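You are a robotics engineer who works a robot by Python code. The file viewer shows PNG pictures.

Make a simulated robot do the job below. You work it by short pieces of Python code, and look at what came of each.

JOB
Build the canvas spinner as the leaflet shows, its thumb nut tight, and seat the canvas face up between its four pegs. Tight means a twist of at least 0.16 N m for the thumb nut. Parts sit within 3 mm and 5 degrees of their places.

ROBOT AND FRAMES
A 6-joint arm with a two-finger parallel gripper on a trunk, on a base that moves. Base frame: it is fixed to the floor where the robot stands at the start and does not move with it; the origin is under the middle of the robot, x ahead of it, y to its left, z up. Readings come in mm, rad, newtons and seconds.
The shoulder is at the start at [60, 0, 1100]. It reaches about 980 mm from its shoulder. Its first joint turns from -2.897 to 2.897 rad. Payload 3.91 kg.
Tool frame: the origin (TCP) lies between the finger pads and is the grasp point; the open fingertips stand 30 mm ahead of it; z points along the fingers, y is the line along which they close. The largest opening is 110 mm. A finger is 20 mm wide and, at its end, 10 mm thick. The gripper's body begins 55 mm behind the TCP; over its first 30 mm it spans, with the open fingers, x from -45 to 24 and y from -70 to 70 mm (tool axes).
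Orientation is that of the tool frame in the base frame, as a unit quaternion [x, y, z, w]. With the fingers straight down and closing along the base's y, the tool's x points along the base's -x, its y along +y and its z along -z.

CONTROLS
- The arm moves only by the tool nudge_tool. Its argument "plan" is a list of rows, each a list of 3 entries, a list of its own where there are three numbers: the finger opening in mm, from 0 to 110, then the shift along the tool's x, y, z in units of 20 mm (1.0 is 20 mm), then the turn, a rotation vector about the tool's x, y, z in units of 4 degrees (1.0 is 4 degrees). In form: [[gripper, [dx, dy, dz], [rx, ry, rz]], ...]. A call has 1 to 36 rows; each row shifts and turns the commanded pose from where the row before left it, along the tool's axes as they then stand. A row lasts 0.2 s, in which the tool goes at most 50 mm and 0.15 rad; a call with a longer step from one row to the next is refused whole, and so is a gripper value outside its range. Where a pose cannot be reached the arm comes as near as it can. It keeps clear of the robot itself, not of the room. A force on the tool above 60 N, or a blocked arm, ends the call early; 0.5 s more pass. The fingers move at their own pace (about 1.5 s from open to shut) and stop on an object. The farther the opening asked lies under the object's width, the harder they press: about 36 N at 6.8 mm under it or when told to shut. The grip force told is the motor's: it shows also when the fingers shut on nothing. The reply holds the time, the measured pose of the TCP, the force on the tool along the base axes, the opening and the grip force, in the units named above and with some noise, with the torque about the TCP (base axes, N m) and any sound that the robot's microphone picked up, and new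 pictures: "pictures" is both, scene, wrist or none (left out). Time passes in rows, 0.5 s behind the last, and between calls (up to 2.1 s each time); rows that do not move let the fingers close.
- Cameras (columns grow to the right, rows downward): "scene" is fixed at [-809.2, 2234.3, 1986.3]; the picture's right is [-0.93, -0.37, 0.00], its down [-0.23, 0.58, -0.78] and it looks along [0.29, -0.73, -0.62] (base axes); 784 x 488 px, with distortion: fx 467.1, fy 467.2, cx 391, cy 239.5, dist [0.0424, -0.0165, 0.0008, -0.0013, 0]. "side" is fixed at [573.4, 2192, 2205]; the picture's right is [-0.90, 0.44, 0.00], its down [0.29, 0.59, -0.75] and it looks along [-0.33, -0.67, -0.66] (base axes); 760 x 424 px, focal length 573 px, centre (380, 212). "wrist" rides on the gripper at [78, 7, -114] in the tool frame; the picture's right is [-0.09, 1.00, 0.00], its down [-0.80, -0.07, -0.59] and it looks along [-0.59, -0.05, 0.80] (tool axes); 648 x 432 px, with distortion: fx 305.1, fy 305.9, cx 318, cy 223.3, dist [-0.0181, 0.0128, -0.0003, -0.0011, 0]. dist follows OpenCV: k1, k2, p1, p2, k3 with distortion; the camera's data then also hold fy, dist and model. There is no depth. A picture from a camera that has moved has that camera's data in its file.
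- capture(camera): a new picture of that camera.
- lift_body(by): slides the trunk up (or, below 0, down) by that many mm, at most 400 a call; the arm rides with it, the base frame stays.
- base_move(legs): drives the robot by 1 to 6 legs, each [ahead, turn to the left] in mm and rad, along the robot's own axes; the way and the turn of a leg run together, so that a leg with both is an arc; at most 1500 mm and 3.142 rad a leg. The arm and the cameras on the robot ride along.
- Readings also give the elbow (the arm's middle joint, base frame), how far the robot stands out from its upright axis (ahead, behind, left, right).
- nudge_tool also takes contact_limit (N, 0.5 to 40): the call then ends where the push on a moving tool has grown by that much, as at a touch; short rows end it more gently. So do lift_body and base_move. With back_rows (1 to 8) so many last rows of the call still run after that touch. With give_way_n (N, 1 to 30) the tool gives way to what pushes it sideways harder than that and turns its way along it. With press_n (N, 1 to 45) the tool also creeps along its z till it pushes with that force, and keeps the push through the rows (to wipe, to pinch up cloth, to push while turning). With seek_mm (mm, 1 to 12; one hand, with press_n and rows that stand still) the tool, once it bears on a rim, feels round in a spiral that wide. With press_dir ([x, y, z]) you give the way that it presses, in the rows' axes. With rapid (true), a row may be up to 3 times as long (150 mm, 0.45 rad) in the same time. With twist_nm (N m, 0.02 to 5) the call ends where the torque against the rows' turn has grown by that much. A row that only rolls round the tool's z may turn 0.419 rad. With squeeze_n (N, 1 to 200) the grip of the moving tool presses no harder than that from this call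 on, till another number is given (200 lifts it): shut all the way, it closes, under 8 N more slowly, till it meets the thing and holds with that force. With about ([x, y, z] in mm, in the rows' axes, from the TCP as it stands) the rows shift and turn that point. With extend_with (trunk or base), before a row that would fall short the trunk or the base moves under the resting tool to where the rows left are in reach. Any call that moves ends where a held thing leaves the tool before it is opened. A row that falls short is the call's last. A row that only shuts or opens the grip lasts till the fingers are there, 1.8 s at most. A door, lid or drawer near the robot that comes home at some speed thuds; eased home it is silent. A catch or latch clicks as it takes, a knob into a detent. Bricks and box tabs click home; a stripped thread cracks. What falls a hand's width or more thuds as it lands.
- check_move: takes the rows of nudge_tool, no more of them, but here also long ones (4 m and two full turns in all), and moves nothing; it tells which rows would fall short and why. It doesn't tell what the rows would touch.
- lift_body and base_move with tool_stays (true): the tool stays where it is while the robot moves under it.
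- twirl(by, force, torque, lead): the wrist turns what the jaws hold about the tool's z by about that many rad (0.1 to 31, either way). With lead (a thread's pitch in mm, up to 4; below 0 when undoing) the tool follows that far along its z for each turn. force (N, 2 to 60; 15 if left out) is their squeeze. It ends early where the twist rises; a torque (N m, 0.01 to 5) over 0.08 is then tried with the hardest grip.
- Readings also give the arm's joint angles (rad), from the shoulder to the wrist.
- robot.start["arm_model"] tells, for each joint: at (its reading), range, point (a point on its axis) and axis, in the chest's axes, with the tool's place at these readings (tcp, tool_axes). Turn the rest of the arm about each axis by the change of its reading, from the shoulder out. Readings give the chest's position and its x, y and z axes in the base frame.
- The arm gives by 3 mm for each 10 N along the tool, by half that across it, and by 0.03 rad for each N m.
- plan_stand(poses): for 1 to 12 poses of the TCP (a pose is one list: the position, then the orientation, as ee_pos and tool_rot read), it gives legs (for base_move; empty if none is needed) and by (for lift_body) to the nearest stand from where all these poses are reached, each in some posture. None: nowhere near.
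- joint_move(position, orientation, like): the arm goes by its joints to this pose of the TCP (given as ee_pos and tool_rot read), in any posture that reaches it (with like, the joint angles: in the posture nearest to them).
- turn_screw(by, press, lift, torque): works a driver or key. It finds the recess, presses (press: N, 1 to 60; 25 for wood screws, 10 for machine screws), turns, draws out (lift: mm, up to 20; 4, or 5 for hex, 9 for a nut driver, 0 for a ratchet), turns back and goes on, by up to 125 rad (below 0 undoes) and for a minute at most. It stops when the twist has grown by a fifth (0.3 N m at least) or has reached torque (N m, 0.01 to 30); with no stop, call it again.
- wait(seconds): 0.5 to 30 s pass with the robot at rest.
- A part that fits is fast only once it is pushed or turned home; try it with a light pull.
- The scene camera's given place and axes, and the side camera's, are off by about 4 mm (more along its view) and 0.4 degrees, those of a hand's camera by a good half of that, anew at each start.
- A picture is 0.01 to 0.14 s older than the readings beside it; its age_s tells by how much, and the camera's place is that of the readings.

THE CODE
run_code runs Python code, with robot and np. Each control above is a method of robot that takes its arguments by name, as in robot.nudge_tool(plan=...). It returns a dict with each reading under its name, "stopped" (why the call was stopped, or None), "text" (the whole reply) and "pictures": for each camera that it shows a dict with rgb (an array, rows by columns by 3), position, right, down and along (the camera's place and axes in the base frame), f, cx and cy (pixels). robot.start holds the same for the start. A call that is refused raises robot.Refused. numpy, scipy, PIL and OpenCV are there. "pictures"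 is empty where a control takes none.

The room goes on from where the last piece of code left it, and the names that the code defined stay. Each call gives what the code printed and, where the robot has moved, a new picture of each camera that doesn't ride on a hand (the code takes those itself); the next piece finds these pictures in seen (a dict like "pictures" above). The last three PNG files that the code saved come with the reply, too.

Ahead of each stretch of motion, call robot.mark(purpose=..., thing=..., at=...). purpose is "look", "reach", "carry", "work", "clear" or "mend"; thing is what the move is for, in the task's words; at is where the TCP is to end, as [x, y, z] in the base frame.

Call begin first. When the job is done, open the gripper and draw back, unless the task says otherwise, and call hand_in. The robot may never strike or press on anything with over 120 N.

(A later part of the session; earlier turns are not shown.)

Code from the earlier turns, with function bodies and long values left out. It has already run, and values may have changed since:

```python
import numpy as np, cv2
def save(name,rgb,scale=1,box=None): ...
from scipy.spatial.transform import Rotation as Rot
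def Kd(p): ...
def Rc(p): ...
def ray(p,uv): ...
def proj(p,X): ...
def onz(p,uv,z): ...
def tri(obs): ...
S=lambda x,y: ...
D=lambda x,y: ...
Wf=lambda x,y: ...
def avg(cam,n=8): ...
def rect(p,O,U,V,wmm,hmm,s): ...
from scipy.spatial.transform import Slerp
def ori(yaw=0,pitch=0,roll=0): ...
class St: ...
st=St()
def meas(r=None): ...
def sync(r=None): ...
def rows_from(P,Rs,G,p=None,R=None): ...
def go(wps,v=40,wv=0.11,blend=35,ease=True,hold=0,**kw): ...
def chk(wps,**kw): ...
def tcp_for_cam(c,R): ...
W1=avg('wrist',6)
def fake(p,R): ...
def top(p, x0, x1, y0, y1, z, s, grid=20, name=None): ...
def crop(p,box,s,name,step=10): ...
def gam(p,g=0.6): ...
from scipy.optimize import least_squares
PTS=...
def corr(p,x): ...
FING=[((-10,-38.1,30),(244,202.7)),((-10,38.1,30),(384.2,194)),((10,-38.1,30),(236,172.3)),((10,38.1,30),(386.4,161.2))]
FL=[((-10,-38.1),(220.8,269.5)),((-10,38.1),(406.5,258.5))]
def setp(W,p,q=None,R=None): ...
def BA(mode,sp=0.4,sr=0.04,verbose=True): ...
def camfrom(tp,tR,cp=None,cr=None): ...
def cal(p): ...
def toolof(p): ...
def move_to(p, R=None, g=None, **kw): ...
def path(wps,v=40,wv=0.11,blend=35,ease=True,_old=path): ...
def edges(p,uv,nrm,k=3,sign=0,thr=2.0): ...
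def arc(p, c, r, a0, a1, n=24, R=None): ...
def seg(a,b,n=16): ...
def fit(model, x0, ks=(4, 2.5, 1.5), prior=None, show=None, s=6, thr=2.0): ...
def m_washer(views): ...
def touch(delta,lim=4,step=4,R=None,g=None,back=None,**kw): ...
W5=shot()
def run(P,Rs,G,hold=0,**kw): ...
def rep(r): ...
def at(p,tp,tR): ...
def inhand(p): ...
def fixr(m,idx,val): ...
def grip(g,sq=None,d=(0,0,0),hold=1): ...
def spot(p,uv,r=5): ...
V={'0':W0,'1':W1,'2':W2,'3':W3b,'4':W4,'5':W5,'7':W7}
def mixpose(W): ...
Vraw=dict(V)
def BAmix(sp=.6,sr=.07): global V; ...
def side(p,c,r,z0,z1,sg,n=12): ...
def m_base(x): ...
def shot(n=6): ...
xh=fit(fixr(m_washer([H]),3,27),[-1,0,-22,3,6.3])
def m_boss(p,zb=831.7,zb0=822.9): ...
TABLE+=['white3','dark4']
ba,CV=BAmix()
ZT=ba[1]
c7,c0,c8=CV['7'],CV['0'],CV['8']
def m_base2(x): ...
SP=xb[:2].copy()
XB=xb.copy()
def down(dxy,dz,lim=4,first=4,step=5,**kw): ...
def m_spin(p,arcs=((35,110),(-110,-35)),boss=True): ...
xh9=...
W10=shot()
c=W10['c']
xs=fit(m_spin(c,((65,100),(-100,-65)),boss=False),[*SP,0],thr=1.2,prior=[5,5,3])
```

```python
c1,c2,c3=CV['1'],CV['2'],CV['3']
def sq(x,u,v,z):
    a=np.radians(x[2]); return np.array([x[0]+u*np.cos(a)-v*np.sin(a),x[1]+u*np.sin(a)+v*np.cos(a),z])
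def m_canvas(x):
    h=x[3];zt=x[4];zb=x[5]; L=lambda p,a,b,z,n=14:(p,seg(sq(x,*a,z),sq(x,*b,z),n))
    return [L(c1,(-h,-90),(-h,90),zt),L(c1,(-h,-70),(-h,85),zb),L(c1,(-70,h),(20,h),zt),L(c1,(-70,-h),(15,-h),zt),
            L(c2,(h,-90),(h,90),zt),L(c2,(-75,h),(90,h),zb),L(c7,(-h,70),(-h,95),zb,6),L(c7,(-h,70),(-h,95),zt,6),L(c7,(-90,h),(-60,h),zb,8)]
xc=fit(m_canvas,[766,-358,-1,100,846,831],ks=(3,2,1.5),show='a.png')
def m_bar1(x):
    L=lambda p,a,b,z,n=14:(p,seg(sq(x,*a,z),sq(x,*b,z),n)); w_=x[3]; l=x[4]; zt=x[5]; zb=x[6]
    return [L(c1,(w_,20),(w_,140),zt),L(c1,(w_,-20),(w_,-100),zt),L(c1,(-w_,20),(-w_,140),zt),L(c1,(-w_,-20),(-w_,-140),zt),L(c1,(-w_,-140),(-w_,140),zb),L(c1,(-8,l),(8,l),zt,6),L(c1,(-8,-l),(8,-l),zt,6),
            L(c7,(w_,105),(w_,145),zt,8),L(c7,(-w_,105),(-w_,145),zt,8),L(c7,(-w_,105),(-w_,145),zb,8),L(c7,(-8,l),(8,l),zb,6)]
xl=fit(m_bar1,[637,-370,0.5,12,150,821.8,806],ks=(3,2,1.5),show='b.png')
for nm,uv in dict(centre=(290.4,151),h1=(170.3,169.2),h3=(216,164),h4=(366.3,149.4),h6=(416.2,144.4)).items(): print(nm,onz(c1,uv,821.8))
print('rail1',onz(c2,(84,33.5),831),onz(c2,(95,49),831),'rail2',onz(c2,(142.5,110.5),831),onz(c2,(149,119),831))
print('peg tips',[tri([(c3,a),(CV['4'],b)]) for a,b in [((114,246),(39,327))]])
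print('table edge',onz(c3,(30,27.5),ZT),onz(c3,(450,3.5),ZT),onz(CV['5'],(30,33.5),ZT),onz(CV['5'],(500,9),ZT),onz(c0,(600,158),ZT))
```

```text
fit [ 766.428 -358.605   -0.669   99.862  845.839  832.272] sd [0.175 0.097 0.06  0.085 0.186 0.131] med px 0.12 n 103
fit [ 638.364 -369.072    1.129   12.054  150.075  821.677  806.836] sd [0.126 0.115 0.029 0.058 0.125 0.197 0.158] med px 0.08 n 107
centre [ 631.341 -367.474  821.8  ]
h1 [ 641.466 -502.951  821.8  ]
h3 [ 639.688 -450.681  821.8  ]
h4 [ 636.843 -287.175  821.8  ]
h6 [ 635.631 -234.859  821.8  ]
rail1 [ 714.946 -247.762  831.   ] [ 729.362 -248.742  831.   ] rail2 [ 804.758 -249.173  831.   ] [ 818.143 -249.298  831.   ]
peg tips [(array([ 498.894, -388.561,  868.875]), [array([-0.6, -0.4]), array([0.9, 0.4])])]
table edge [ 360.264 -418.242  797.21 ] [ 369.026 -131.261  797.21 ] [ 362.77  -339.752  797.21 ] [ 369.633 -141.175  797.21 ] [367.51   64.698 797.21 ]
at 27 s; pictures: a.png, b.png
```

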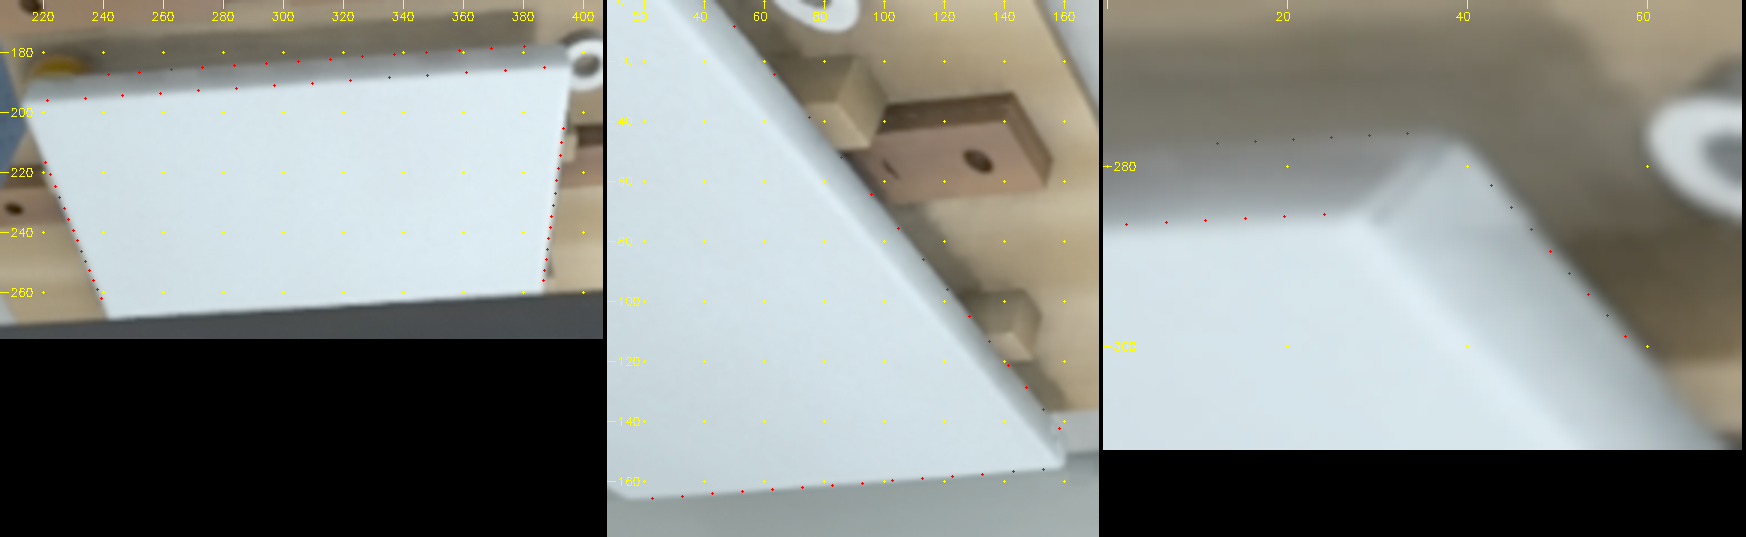

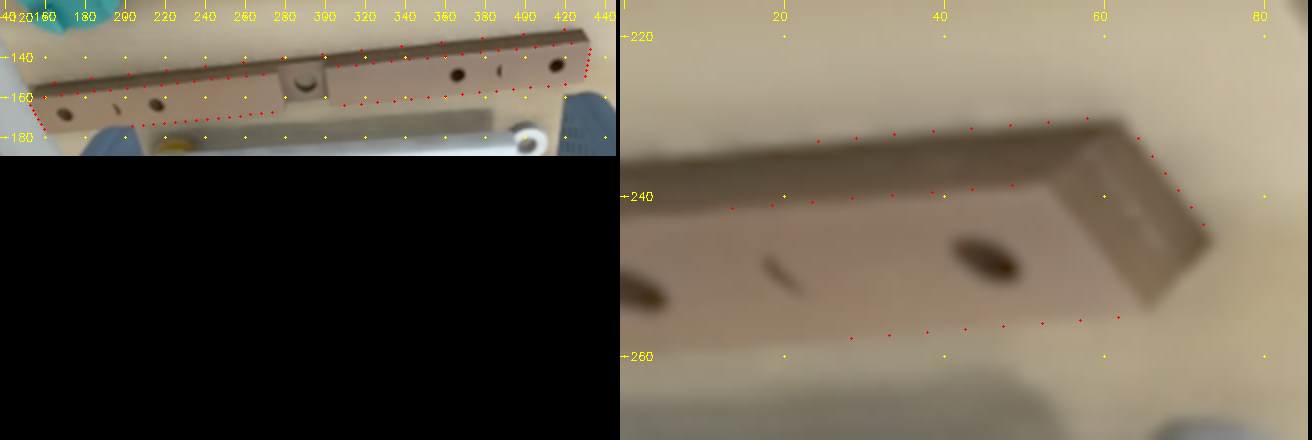

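```python
AM=robot.start['arm_model']; JI=[0,1,3,4,5,6]
A_at=np.array(AM['at']);A_pt=np.array(AM['point']);A_ax=np.array(AM['axis']);A_rg=np.array(AM['range'])
A_R=np.array(AM['tool_axes']).T; A_R=Rot.from_matrix(A_R).as_matrix()
def fk(q,chest=None,pts=False):
    chest=np.array(st.last['chest position']) if chest is None else np.array(chest)
    R=np.eye(3);t=np.zeros(3);P=[];AX=[]
    for j in JI:
        P.append(R@A_pt[j]+t+chest);AX.append(R@A_ax[j])
        Q=Rot.from_rotvec(A_ax[j]/np.linalg.norm(A_ax[j])*(q[j]-A_at[j])).as_matrix()
        t=t+R@(A_pt[j]-Q@A_pt[j]);R=R@Q
    p=R@np.array(AM['tcp'])+t+chest
    return (p,R@A_R,np.array(P),np.array(AX)) if pts else (p,R@A_R)
def ik(p,R,q0,chest=None):
    q=np.array(q0,float)
    for it in range(40):
        pp,RR,P,AX=fk(q,chest,True); e=np.r_[(p-pp)/300,Rot.from_matrix(R@RR.T).as_rotvec()]
        if np.linalg.norm(e)<1e-4: break
        J=np.vstack([np.cross(AX,pp-P).T/300,AX.T]); dq=J.T@np.linalg.solve(J@J.T+1e-4*np.eye(6),e); q[JI]+=np.clip(dq,-.3,.3)
    return q,np.linalg.norm(e)
def sim(P,Rs,q0=None,chest=None,every=0):
    q=np.array(st.last['joint angles'] if q0 is None else q0,float);Q=[q];bad=0
    for p,R in zip(P,Rs):
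        q,e=ik(p,R,q,chest);Q.append(q);bad=max(bad,e)
    Q=np.array(Q); mg=np.minimum(Q-A_rg[:,0],A_rg[:,1]-Q)[:,JI].min(0)
    print('rows',len(P),'end q',Q[-1][JI],'margin',mg,'max step',abs(np.diff(Q,axis=0))[:,JI].max(0),'min|q6|',round(abs(Q[:,5]).min(),2),'err',round(bad,4))
    if every: print(Q[::every][:,JI])
    return Q[-1]
print(fk(st.last['joint angles'])[0],st.last['ee_pos'])
def hor(yaw,down,cam):
    # fingers along yaw, dipped by 'down', closing up and down; cam=+1: camera on the left
    z=np.array([np.cos(np.radians(yaw))*np.cos(np.radians(down)),np.sin(np.radians(yaw))*np.cos(np.radians(down)),-np.sin(np.radians(down))])
    x=cam*np.array([-np.sin(np.radians(yaw)),np.cos(np.radians(yaw)),0]); return np.c_[x,np.cross(z,x),z]
class As:
    def __init__(s,p,R): s.a=(p,R)
    def __enter__(s): s.o=(st.p,st.R); st.p,st.R=np.array(s.a[0],float),s.a[1]
    def __exit__(s,*e): st.p,st.R=s.o
for cam in(1,-1):
    print('cam',cam)
    pre=np.array([671.,-369,860])-70*hor(0,25,cam)[:,2]
    P,Rs,G=path([(st.p+[0,0,90],None),([590,-250,990],hor(0,40,cam)),(pre,hor(0,25,cam)),([671,-369,860],None)]); q=sim(P,Rs)
    for yaw,tp in((50,[347,-105,806]),(-50,[347,35,806])):
        with As([671,-369,860],hor(0,25,cam)):
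            P,Rs,G=path([([665,-369,960],hor(0,15,cam)),([480,-200,980],hor(yaw/2,10,cam)),(np.array(tp)+[0,0,110],hor(yaw,0,cam)),(tp,None)]); q2=sim(P,Rs,q); print(fk(q2,None,True)[2][2:])
save('a.png',seen['side']['rgb'],7,(110,0,290,150))
```

```text
[519.186 153.077 865.602] [520.4, 154.3, 864.8]
cam 1
rows 26 end q [ 0.714  1.061  1.627  2.199  0.823 -1.168] margin [2.088 0.999 0.382 0.664 1.14  1.782] max step [0.067 0.104 0.103 0.213 0.103 0.172] min|q6| 0.31 err 0.0001
rows 18 end q [ 1.033  1.311  2.18   1.255  1.458 -1.902] margin [1.829 0.749 0.191 0.633 0.509 1.1  ] max step [0.039 0.111 0.1   0.128 0.078 0.08 ] min|q6| 0.82 err 0.0
[[ 261.91  -340.447 1166.585]
 [ 259.338 -336.087 1042.341]
 [ 215.214 -262.027  806.005]
 [ 260.213 -208.407  806.   ]]
rows 21 end q [-0.888  1.363  2.3    4.878  1.477 -1.057] margin [ 1.974  0.696 -0.155 -2.02   0.175  1.422] max step [0.222 0.112 0.155 0.288 0.142 0.144] min|q6| 0.82 err 0.0001
[[ 310.85   309.597 1145.706]
 [ 294.271  289.249 1024.16 ]
 [ 215.244  192.052  805.999]
 [ 260.234  138.425  806.   ]]
cam -1
rows 26 end q [ 0.714  1.061  1.627 -4.085  0.823  1.973] margin [ 2.088  0.999  0.329 -1.29   1.14   0.842] max step [0.074 0.104 0.103 0.8   0.103 0.647] min|q6| 0.11 err 0.0001
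rows 18 end q [ 1.033  1.311  2.18  -5.028  1.458  1.239] margin [ 1.829  0.749  0.191 -2.172  0.509  1.029] max step [0.039 0.111 0.1   0.128 0.078 0.08 ] min|q6| 0.82 err 0.0
[[ 261.919 -340.44  1166.592]
 [ 259.351 -336.088 1042.347]
 [ 215.235 -262.044  806.005]
 [ 260.234 -208.425  806.   ]]
rows 21 end q [-0.888  1.363  2.3   -1.406  1.477  2.085] margin [ 1.974  0.696 -0.155 -1.222  0.175  0.917] max step [0.222 0.112 0.155 0.288 0.142 0.145] min|q6| 0.82 err 0.0001
[[ 310.844  309.603 1145.693]
 [ 294.26   289.247 1024.15 ]
 [ 215.223  192.035  805.999]
 [ 260.213  138.407  806.   ]]
at 27 s; pictures: a.png
```

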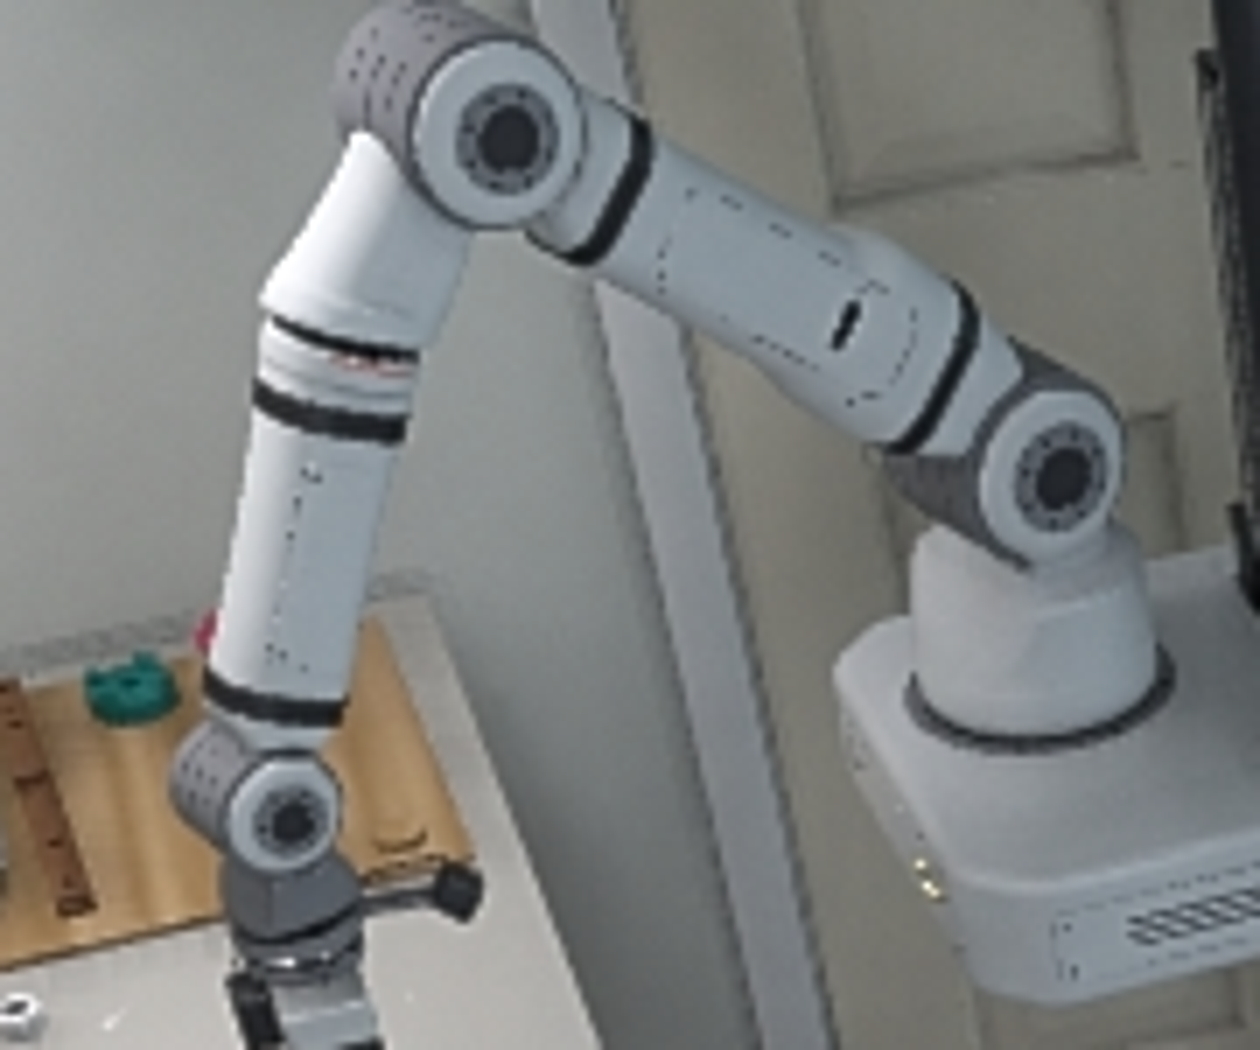

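```python
robot.mark(purpose='clear',thing='black washer',at=(st.p+[0,0,88]).tolist())
P,Rs,G=path([(st.p+[0,0,88],None,70)],v=35)
r=run([st.p.copy()]*2+P,[st.R]*2+Rs,[70]*(len(P)+2))
W11=shot(); save('w.png',gam(W11)['rgb'],2)
Rg=hor(0,25,1); zg=Rg[:,2]; ng=np.array([np.sin(np.radians(25)),0,np.cos(np.radians(25))])
E=np.array([666.4,-369,831.5]); TG=E-2.5*ng+35*ng-(33-25)*zg; print(TG)
pre=TG-42*zg+[0,0,14]
wps=[([560,-60,1000],None),([600,-290,985],hor(0,36,1)),(pre+[-3,0,45],Rg),(pre,Rg)]
wps[0]=([550,0,985],Slerp([0,1],Rot.from_matrix([st.R,hor(0,36,1)]))(0.33).as_matrix())
P,Rs,G=path(wps,wv=.125); q=sim(P,Rs); chk(wps,wv=.125)
```

```text
t 29.1 stop None 
 pos [519.2 152.4 953.6] cmd [522.3   154.65  952.798] err [-3.1 -2.2  0.8] rot err [0.11 0.   0.11] F [1.4, -0.1, 0.2] T [-0.02, -0.02, -0.01] w 70.2 gf 0.1 q [-0.323, 0.513, 0.0, 1.976, 0.002, 0.653, 0.319]
tool [519.768 152.359 953.953] off [-2.532 -2.291  1.155] rot off [ 0.11  -0.009  0.089]
[ 672.885 -369.     864.336]
rows 20 end q [ 0.757  0.949  1.76   2.165  0.85  -1.177] margin [2.104 1.111 0.413 0.698 1.157 1.825] max step [0.085 0.102 0.089 0.231 0.092 0.189] min|q6| 0.36 err 0.0001
20 every row is in reach
at 29 s; pictures: scene, side, w.png
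```

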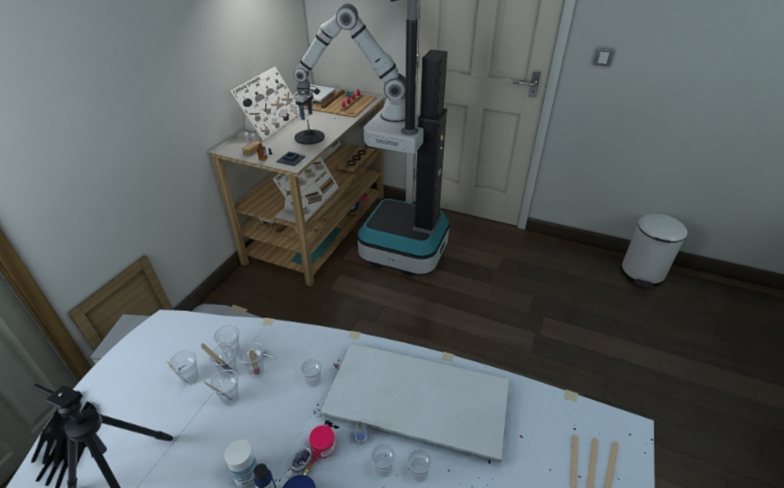

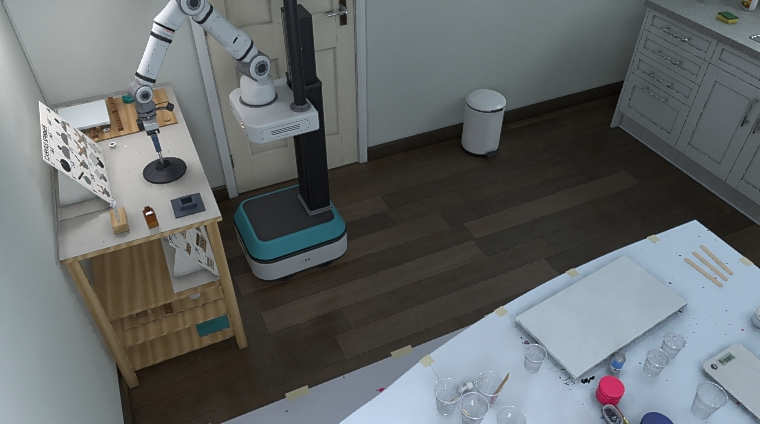

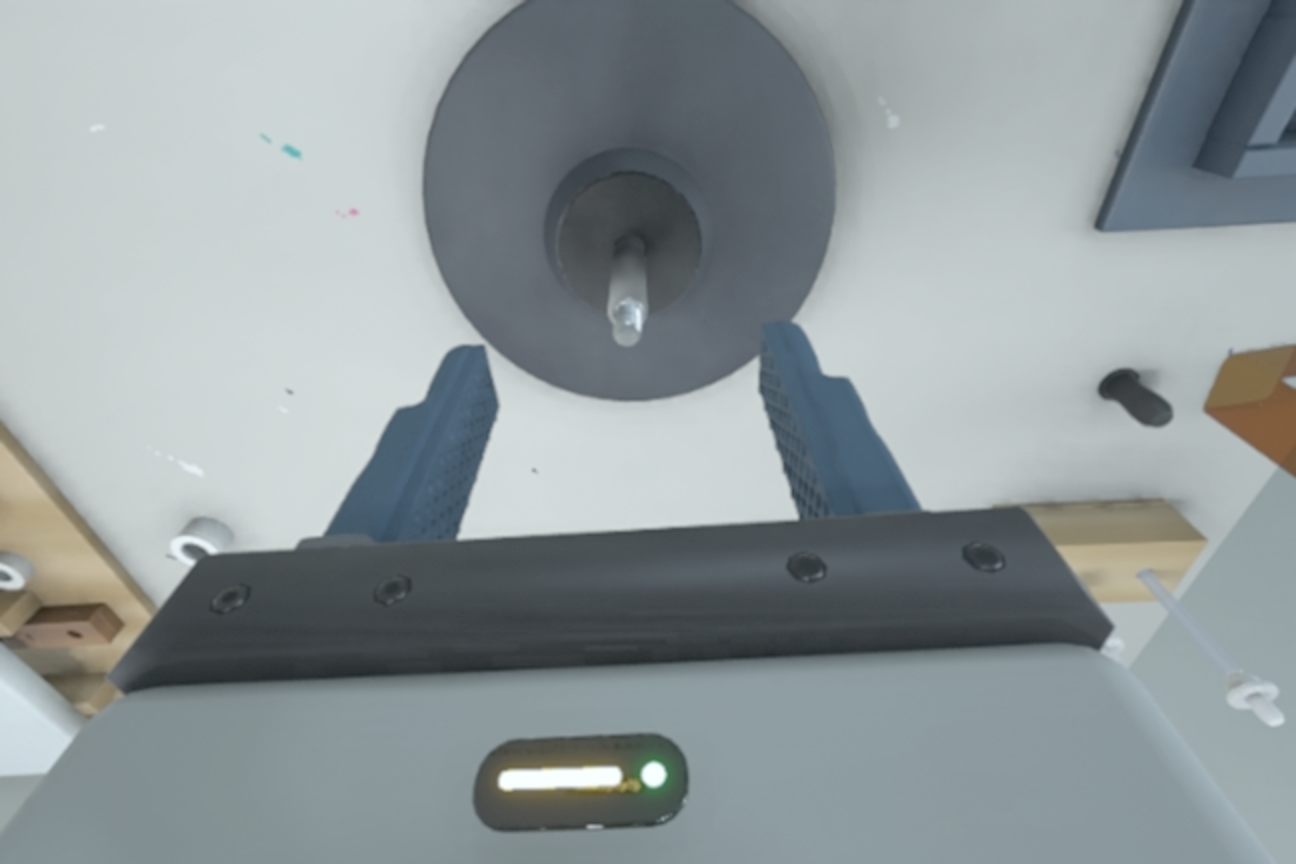

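```python
robot.mark(purpose='reach',thing='canvas (it covers the bearing, upper bar and thumb nut)',at=TG.tolist())
st.p=st.p+np.array([-1.5,-1.3,0.3]); st.eoff=np.zeros(3)
r=go(wps,wv=.125)
W12=shot(); save('w.png',np.ascontiguousarray(np.rot90(gam(W12)['rgb'],1)),2)
save('a.png',robot.capture(camera='side')['pictures']['side']['rgb'],7,(50,40,230,160))
```

```text
t 33.6 stop None 
 pos [ 635.6 -371.   896.7] cmd [ 634.82  -369.     896.086] err [ 0.8 -2.   0.6] rot err [-0.09 -0.04  0.14] F [-0.1, -0.1, 0.4] T [0.02, 0.0, 0.0] w 70.2 gf 0.1 q [0.759, 0.948, 0.0, 1.756, 2.159, 0.85, -1.175]
tool [ 635.598 -371.358  898.145] off [ 0.779 -2.358  2.059] rot off [-0.114 -0.031  0.085]
at 34 s; pictures: scene, side, w.png, a.png
```

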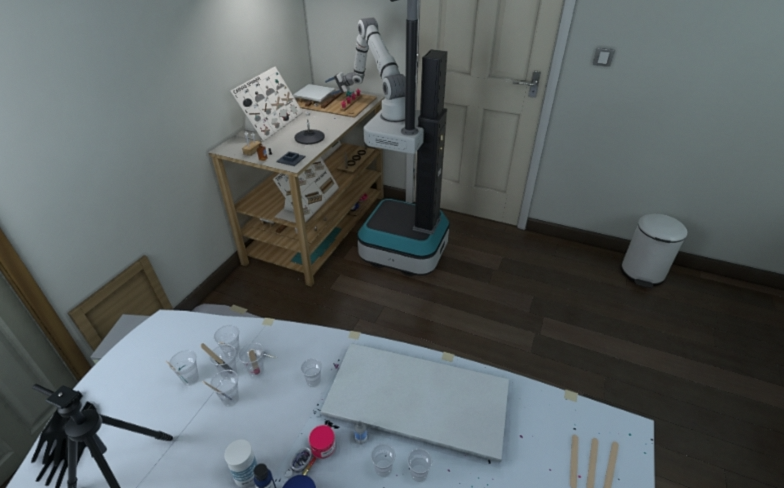

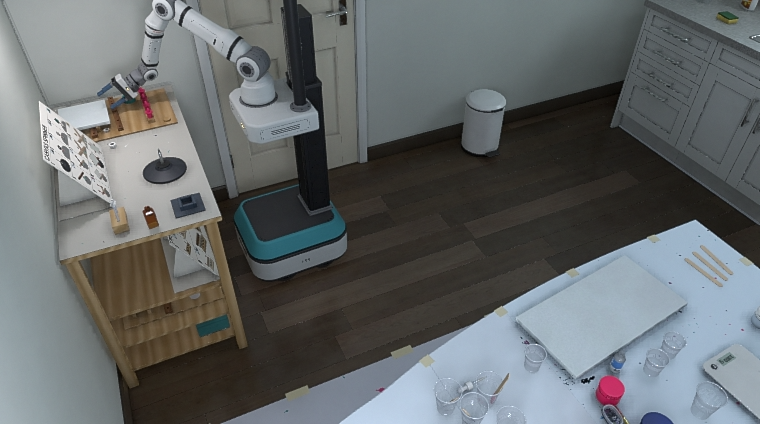

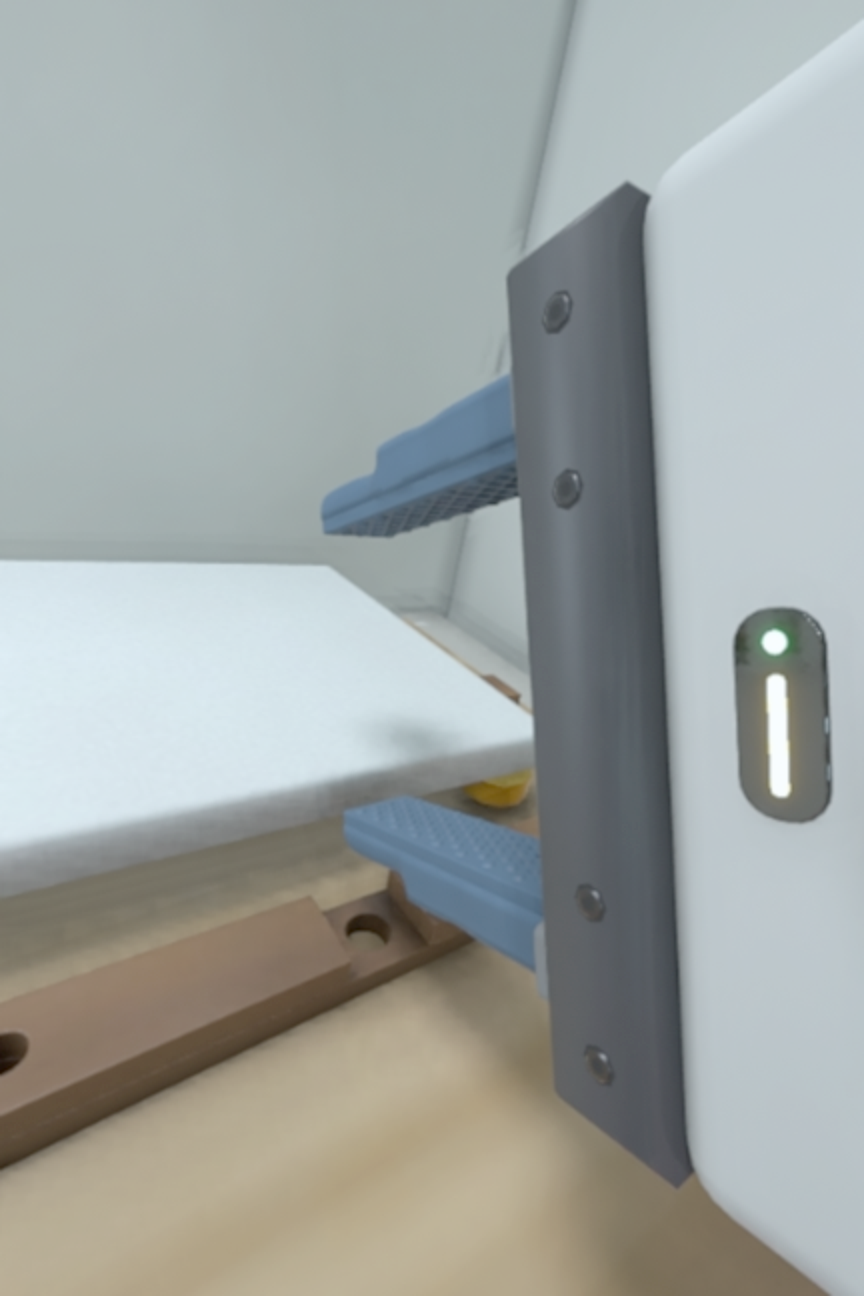

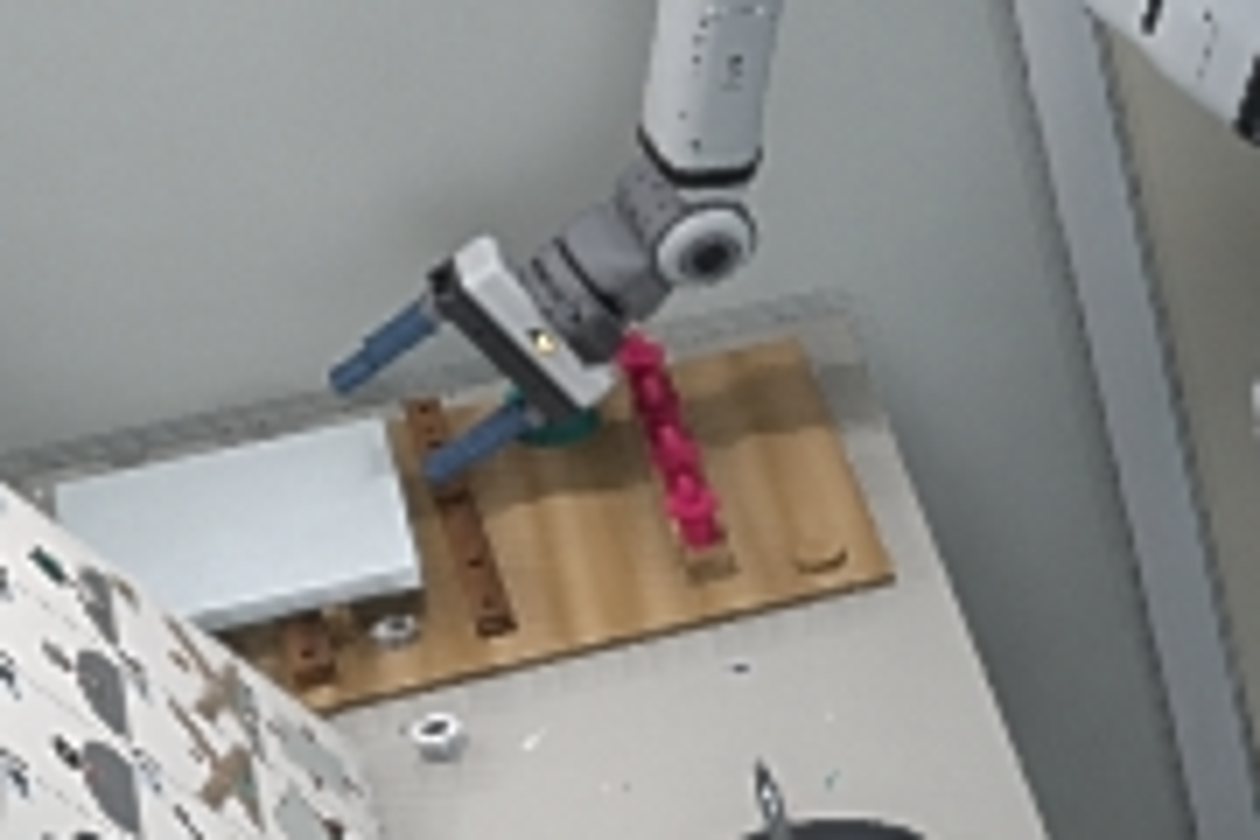

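```python
c=W12['c']
def m_pre(x):
    d=x[:3]; n=x[3]
    B=lambda a,b,z,k=10:(c,seg(sq(xl,*a,z),sq(xl,*b,z),k)+d); Cn=lambda a,b,z,k=12:(c,seg(sq(xc,*a,z),sq(xc,*b,z),k)+d)
    return [B((12,18),(12,75),xl[5]),B((-12,18),(-12,85),xl[5]),B((-12,-10),(-12,85),xl[6]),B((-9,n),(9,n),xl[5]),B((-10,-n),(-3,-n),xl[5]-7.5,5),
            Cn((-99.9,5),(-99.9,60),xc[5]),Cn((-99.9,-80),(-99.9,-45),xc[5]),Cn((-99.9,-80),(-99.9,60),xc[4]),Cn((99.9,-90),(99.9,30),xc[4]),Cn((-80,-99.9),(90,-99.9),xc[4]),
            (c,arc(c,sq(xl,0,0,xl[5]-7.5)+d,6.4,-150,150,16))]
xd=fit(m_pre,[0,0,0,12.3],ks=(5,3,2,1.5),show='a.png',thr=1.2)
```

```text
fit [-0.489  1.888  4.128 10.24 ] sd [0.109 0.103 0.124 0.076] med px 0.33 n 108
at 34 s; pictures: a.png
```

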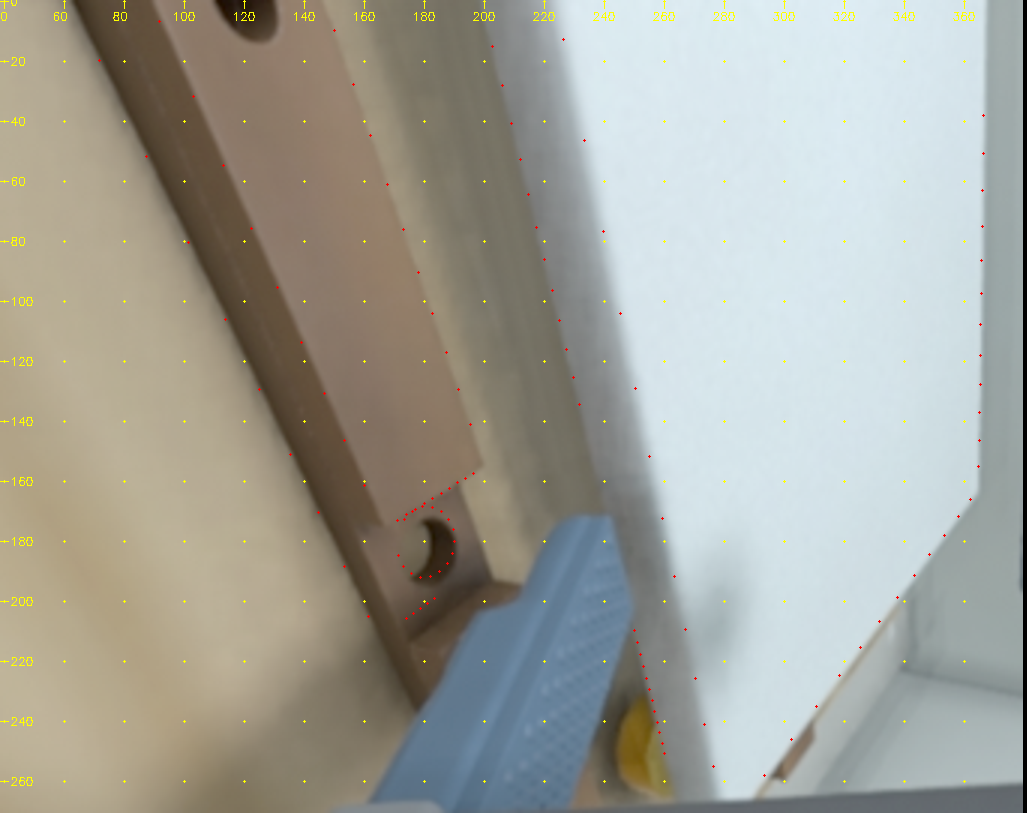

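```python
crop(gam(W12),(150,140,260,240),11,'a.png',step=10)
crop(gam(W1),(265,130,315,175),20,'b.png',step=5)
crop(gam(W12),(230,140,400,280),7,'c.png',step=10)
```

```text
at 34 s; pictures: a.png, b.png, c.png
```

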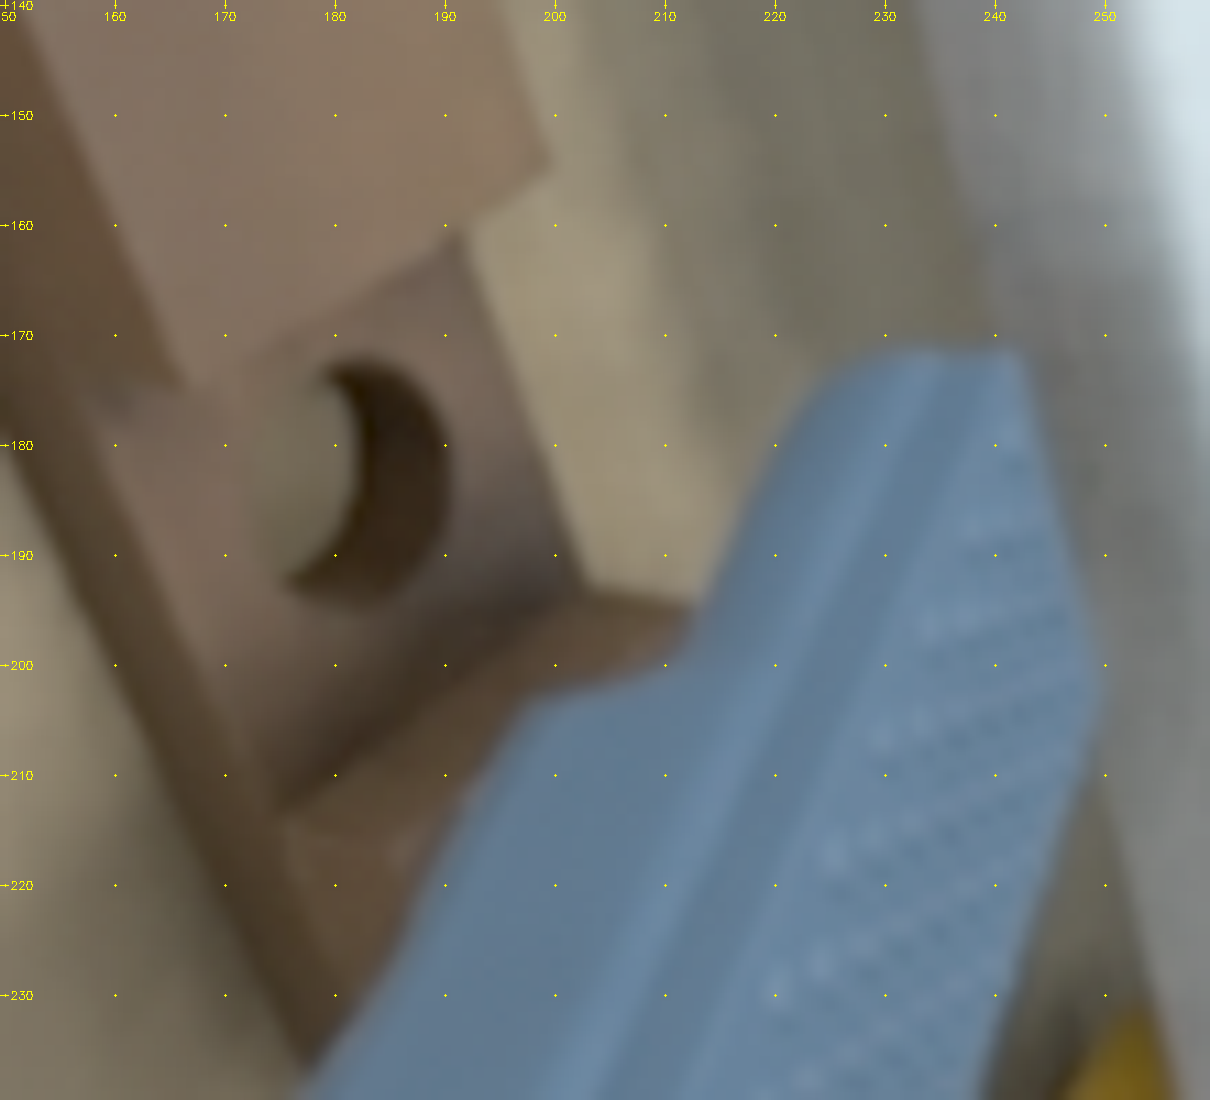

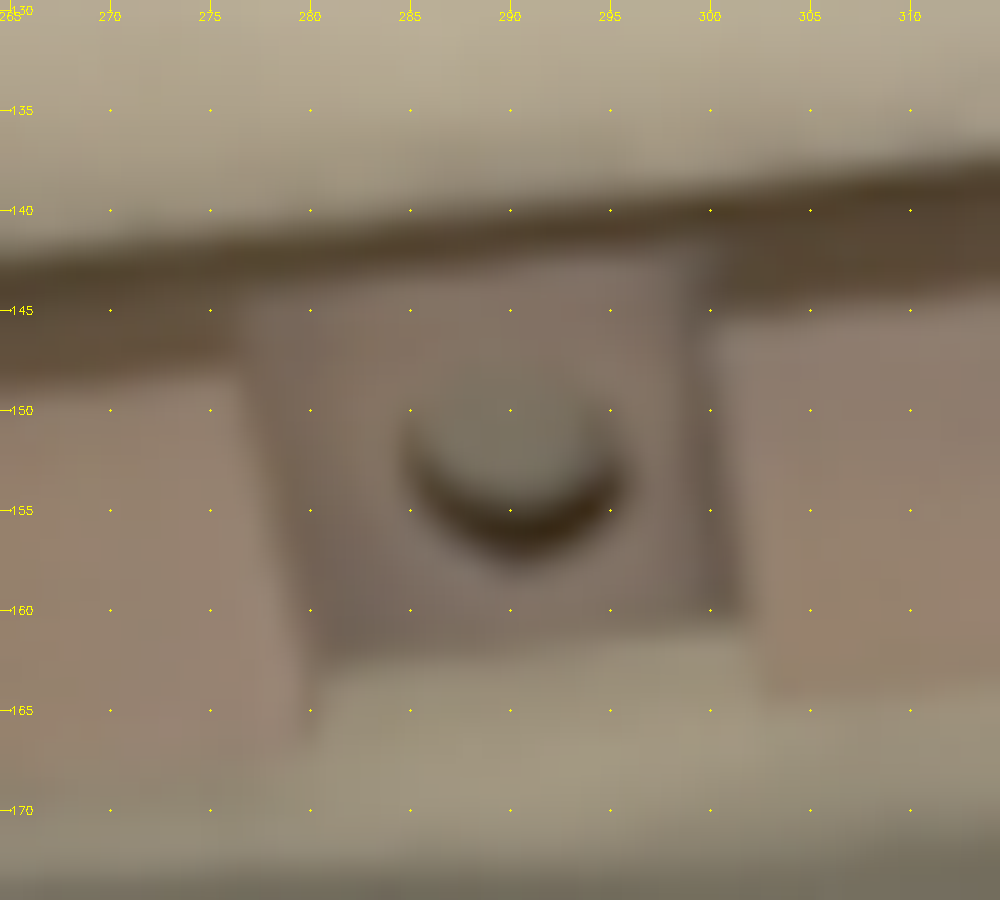

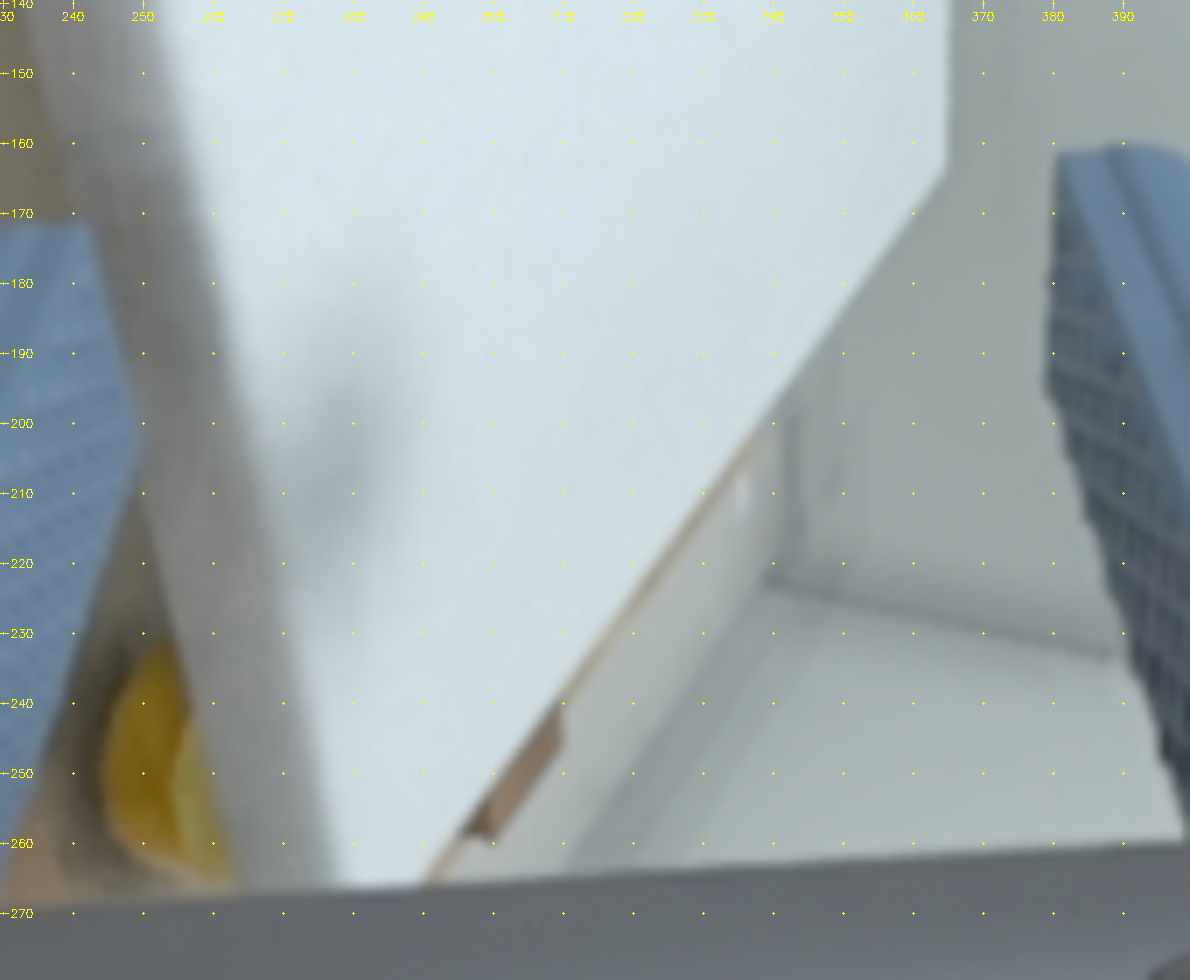

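```python
Vraw['12']=W12; Vraw['11']=W11; Vraw['10']=W10
PTS['n1']={'12':(166.8,175.2),'1':(300.3,145.6)}
PTS['n2']={'12':(200,155),'1':(302.8,164.7)}
PTS['n3']={'12':(202.6,192.8),'1':(280.5,162.9)}
PTS['n4']={'12':(174.5,213.8),'1':(276.8,144.2)}
PTS['n5']={'12':(181.2,183.5),'1':(290.3,152.7)}
PTS['cfr']={'12':(365,163.6),'2':(13.7,165.8)}
for key,Wv,pts in(('11',W11,dict(teal=(145.5,75.3),whitespot=(48,64),pinkspot=(176.5,105.8),dark1=(144.5,195.3),white2=(95,233.5),white3=(446,59.5),dark4=(267,235))),('10',W10,dict(teal=(73.3,104.8),pinkspot=(122,145.3),dark1=(92,253.3),white3=(501.5,84)))):
    for n,uv in pts.items(): PTS[n][key]=spot(Wv,uv,7 if n in('teal','whitespot','white2') else 4)
def BA(mode='cam',sp=.7,sr=.07,verbose=True,touch_sd=1.0):
    keys=list(V); names=[k for k,o in PTS.items() if len(o)>1]; base=V
    X0=np.array([tri([(base[v],uv) for v,uv in PTS[n].items()])[0] for n in names])
    def unpack(x): return x[:6],x[6],x[7],x[8:8+6*len(keys)].reshape(-1,6),x[8+6*len(keys):].reshape(-1,3)
    def f(x):
        m,zt,zf,d,X=unpack(x); res=[]; Xn=dict(zip(names,X))
        for i,k in enumerate(keys):
            cam=corr(corr(base[k],m),d[i]); ns=[n for n in names if k in PTS[n]]
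            res+=list(((proj(cam,[Xn[n] for n in ns])-np.array([PTS[n][k] for n in ns]))/0.3).ravel())
        n1=len(res)
        res+=[(Xn[n][2]-zt)/0.1 for n in TABLE]
        tc=corr(camfrom(np.zeros(3),np.eye(3)),m); n2=len(res)
        for P,uv in FING: res+=list((proj(tc,(P[0],P[1],zf))[0]-uv)/1.0)
        for (a,b),uv in FL:
            A,B=proj(tc,[(a,b,-20),(a,b,-35)]); t=(B-A)/np.linalg.norm(B-A); e=np.array(uv)-A; res.append((t[0]*e[1]-t[1]*e[0])/0.7)
        res.append((zf-29.5)/2); res.append((Xn['boardc'][2]-(mixpose(W5)[0][2]-30.5))/touch_sd)
        n3=len(res)
        res+=list(m[:3]/2.5)+list(m[3:]/np.radians(.3))+list((d[:,:3]/sp).ravel())+list((d[:,3:]/np.radians(sr)).ravel())
        f.n=(n1,n2,n3); return np.array(res)
    s=least_squares(f,np.r_[np.zeros(6),800,30,np.zeros(6*len(keys)),X0.ravel()],x_scale=np.r_[[1]*3,[.003]*3,1,1,np.tile([1,1,1,.003,.003,.003],len(keys)),np.ones(X0.size)])
    m,zt,zf,d,X=unpack(s.x); n1,n2,n3=f.n
    sg=np.sqrt(np.diag(np.linalg.inv(s.jac.T@s.jac)))
    print('cost',round(s.cost,1),'px rms',round(np.sqrt(np.mean(s.fun[:n1]**2))*.3,2),'mount',m[:3],np.degrees(m[3:]),'sd',sg[:3],np.degrees(sg[3:6]),'table',round(zt,1),round(sg[6],1),'zf',round(zf,1),round(sg[7],1))
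    print(' fing',s.fun[n2:n3])
    if verbose: print(keys);print(np.c_[d[:,:3],np.degrees(d[:,3:])])
    return m,zt,dict(zip(keys,d)),dict(zip(names,X))
V={k:dict(camfrom(*mixpose(W))) for k,W in Vraw.items()}
_=BA(touch_sd=50,verbose=False)
ba,CV=BAmix(.7,.07)
for k in('n1','n2','n3','n4','n5','cfr','boardc','bar2','hubhole','spacer'): print(k,ba[3][k])
```

```text
cost 22.5 px rms 0.1 mount [ 2.876 -0.889  0.67 ] [ 0.021 -0.18   0.308] sd [0.224 0.499 0.742] [0.068 0.055 0.059] table 799.3 0.9 zf 27.5 0.9
 fing [ 0.691  1.423  0.147  0.387 -0.066 -1.08  -0.197 -1.242  1.096 -0.925 -0.978  0.004]
cost 22.5 px rms 0.1 mount [ 2.875 -0.896  0.682] [ 0.022 -0.18   0.308] sd [0.224 0.485 0.718] [0.068 0.055 0.059] table 799.3 0.9 zf 27.6 0.8
 fing [ 0.69   1.423  0.149  0.387 -0.067 -1.08  -0.194 -1.242  1.095 -0.922 -0.973  0.02 ]
['0', '1', '2', '3', '4', '5', '7', '8', '12', '11', '10']
[[ 0.24   0.139  0.011  0.03  -0.024  0.035]
 [-0.556 -0.137 -0.13  -0.02   0.04  -0.036]
 [-0.021 -0.619 -0.31  -0.051  0.036 -0.015]
 [ 0.202  0.053 -0.14   0.016  0.017 -0.005]
 [-1.198  0.103 -0.737  0.004 -0.003 -0.004]
 [ 0.662  0.109  0.053  0.015 -0.027  0.006]
 [-0.009  0.068  0.288  0.001 -0.017 -0.006]
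 [ 0.229 -0.448  0.019 -0.024 -0.024  0.008]
 [-0.064 -0.528  0.058 -0.027  0.01   0.002]
 [ 0.277  0.315 -0.415  0.023 -0.015  0.031]
 [-0.256  0.389  0.699  0.027  0.022 -0.011]]
n1 [ 623.537 -355.981  827.761]
n2 [ 647.638 -356.241  826.675]
n3 [ 648.188 -381.689  818.002]
n4 [ 624.748 -381.385  819.036]
n5 [ 636.174 -368.805  818.526]
cfr [ 860.328 -457.016  851.554]
boardc [ 397.861 -185.686  808.723]
bar2 [ 741.858 -224.45   824.392]
hubhole [ 563.716 -472.251  823.994]
spacer [ 692.017 -243.567  817.112]
at 34 s; pictures: none, as the robot has not moved
```

```python
MOUNT=ba[0].copy(); ZT=ba[1]; ZB=808.7
c0,c1,c2,c3,c7,c8=[CV[k] for k in('0','1','2','3','7','8')]
xc=fit(m_canvas,xc+[-.7,0,0,0,2.5,2.5],ks=(2.5,2,1.5))
xl=fit(m_bar1,xl+[-.7,0,0,0,0,2.5,2.5],ks=(2.5,2,1.5))
XB=fit(m_base2,XB+[0,0,0,2.5,2.5,0,2.5,0,0],ks=(2.5,2,1.5),thr=1.2); SP=XB[:2].copy()
W12['c']=at(W12,W12['T'],W12['TR']); c=W12['c']
def m_pre(x):
    d=x[:3]; n=x[3]; zn=xl[5]-x[4]
    B=lambda a,b,z,k=10:(c,seg(sq(xl,*a,z),sq(xl,*b,z),k)+d); Cn=lambda a,b,z,k=12:(c,seg(sq(xc,*a,z),sq(xc,*b,z),k)+d)
    return [B((12,18),(12,75),xl[5]),B((-12,18),(-12,85),xl[5]),B((-12,-10),(-12,85),xl[6]),B((0,n),(10,n),xl[5]),B((12,-10),(12,5),zn,8),B((-10,-n),(8,-n),zn,8),
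            Cn((-99.9,5),(-99.9,60),xc[5]),Cn((-99.9,-80),(-99.9,-45),xc[5]),Cn((99.9,-90),(99.9,30),xc[4]),Cn((-80,-99.9),(90,-99.9),xc[4]),
            (c,arc(c,sq(xl,0,0,zn)+d,6.4,-80,80,16)),(c,arc(c,sq(xl,0,81.8,xl[5])+d,4.2,20,150,12))]
xd=fit(m_pre,[-1.5,0.3,2.5,12.6,8.3],ks=(3,2,1.5),show='a.png',thr=1.2)
```

```text
fit [ 766.031 -358.719   -0.653   99.832  848.125  834.551] sd [0.186 0.098 0.062 0.087 0.197 0.145] med px 0.13 n 102
fit [ 638.093 -369.238    1.156   12.048  150.048  823.829  808.989] sd [0.126 0.115 0.029 0.058 0.125 0.197 0.158] med px 0.08 n 107
fit [519.851 153.093  83.853 811.241 834.147  27.954 825.058  33.829   6.005] sd [0.05  0.038 0.159 0.304 0.137 0.048 0.132 0.057 0.049] med px 0.14 n 267
fit [-1.323 -1.053  1.86  12.78   8.16 ] sd [0.137 0.124 0.148 0.077 0.094] med px 0.29 n 116
at 34 s; pictures: a.png
```

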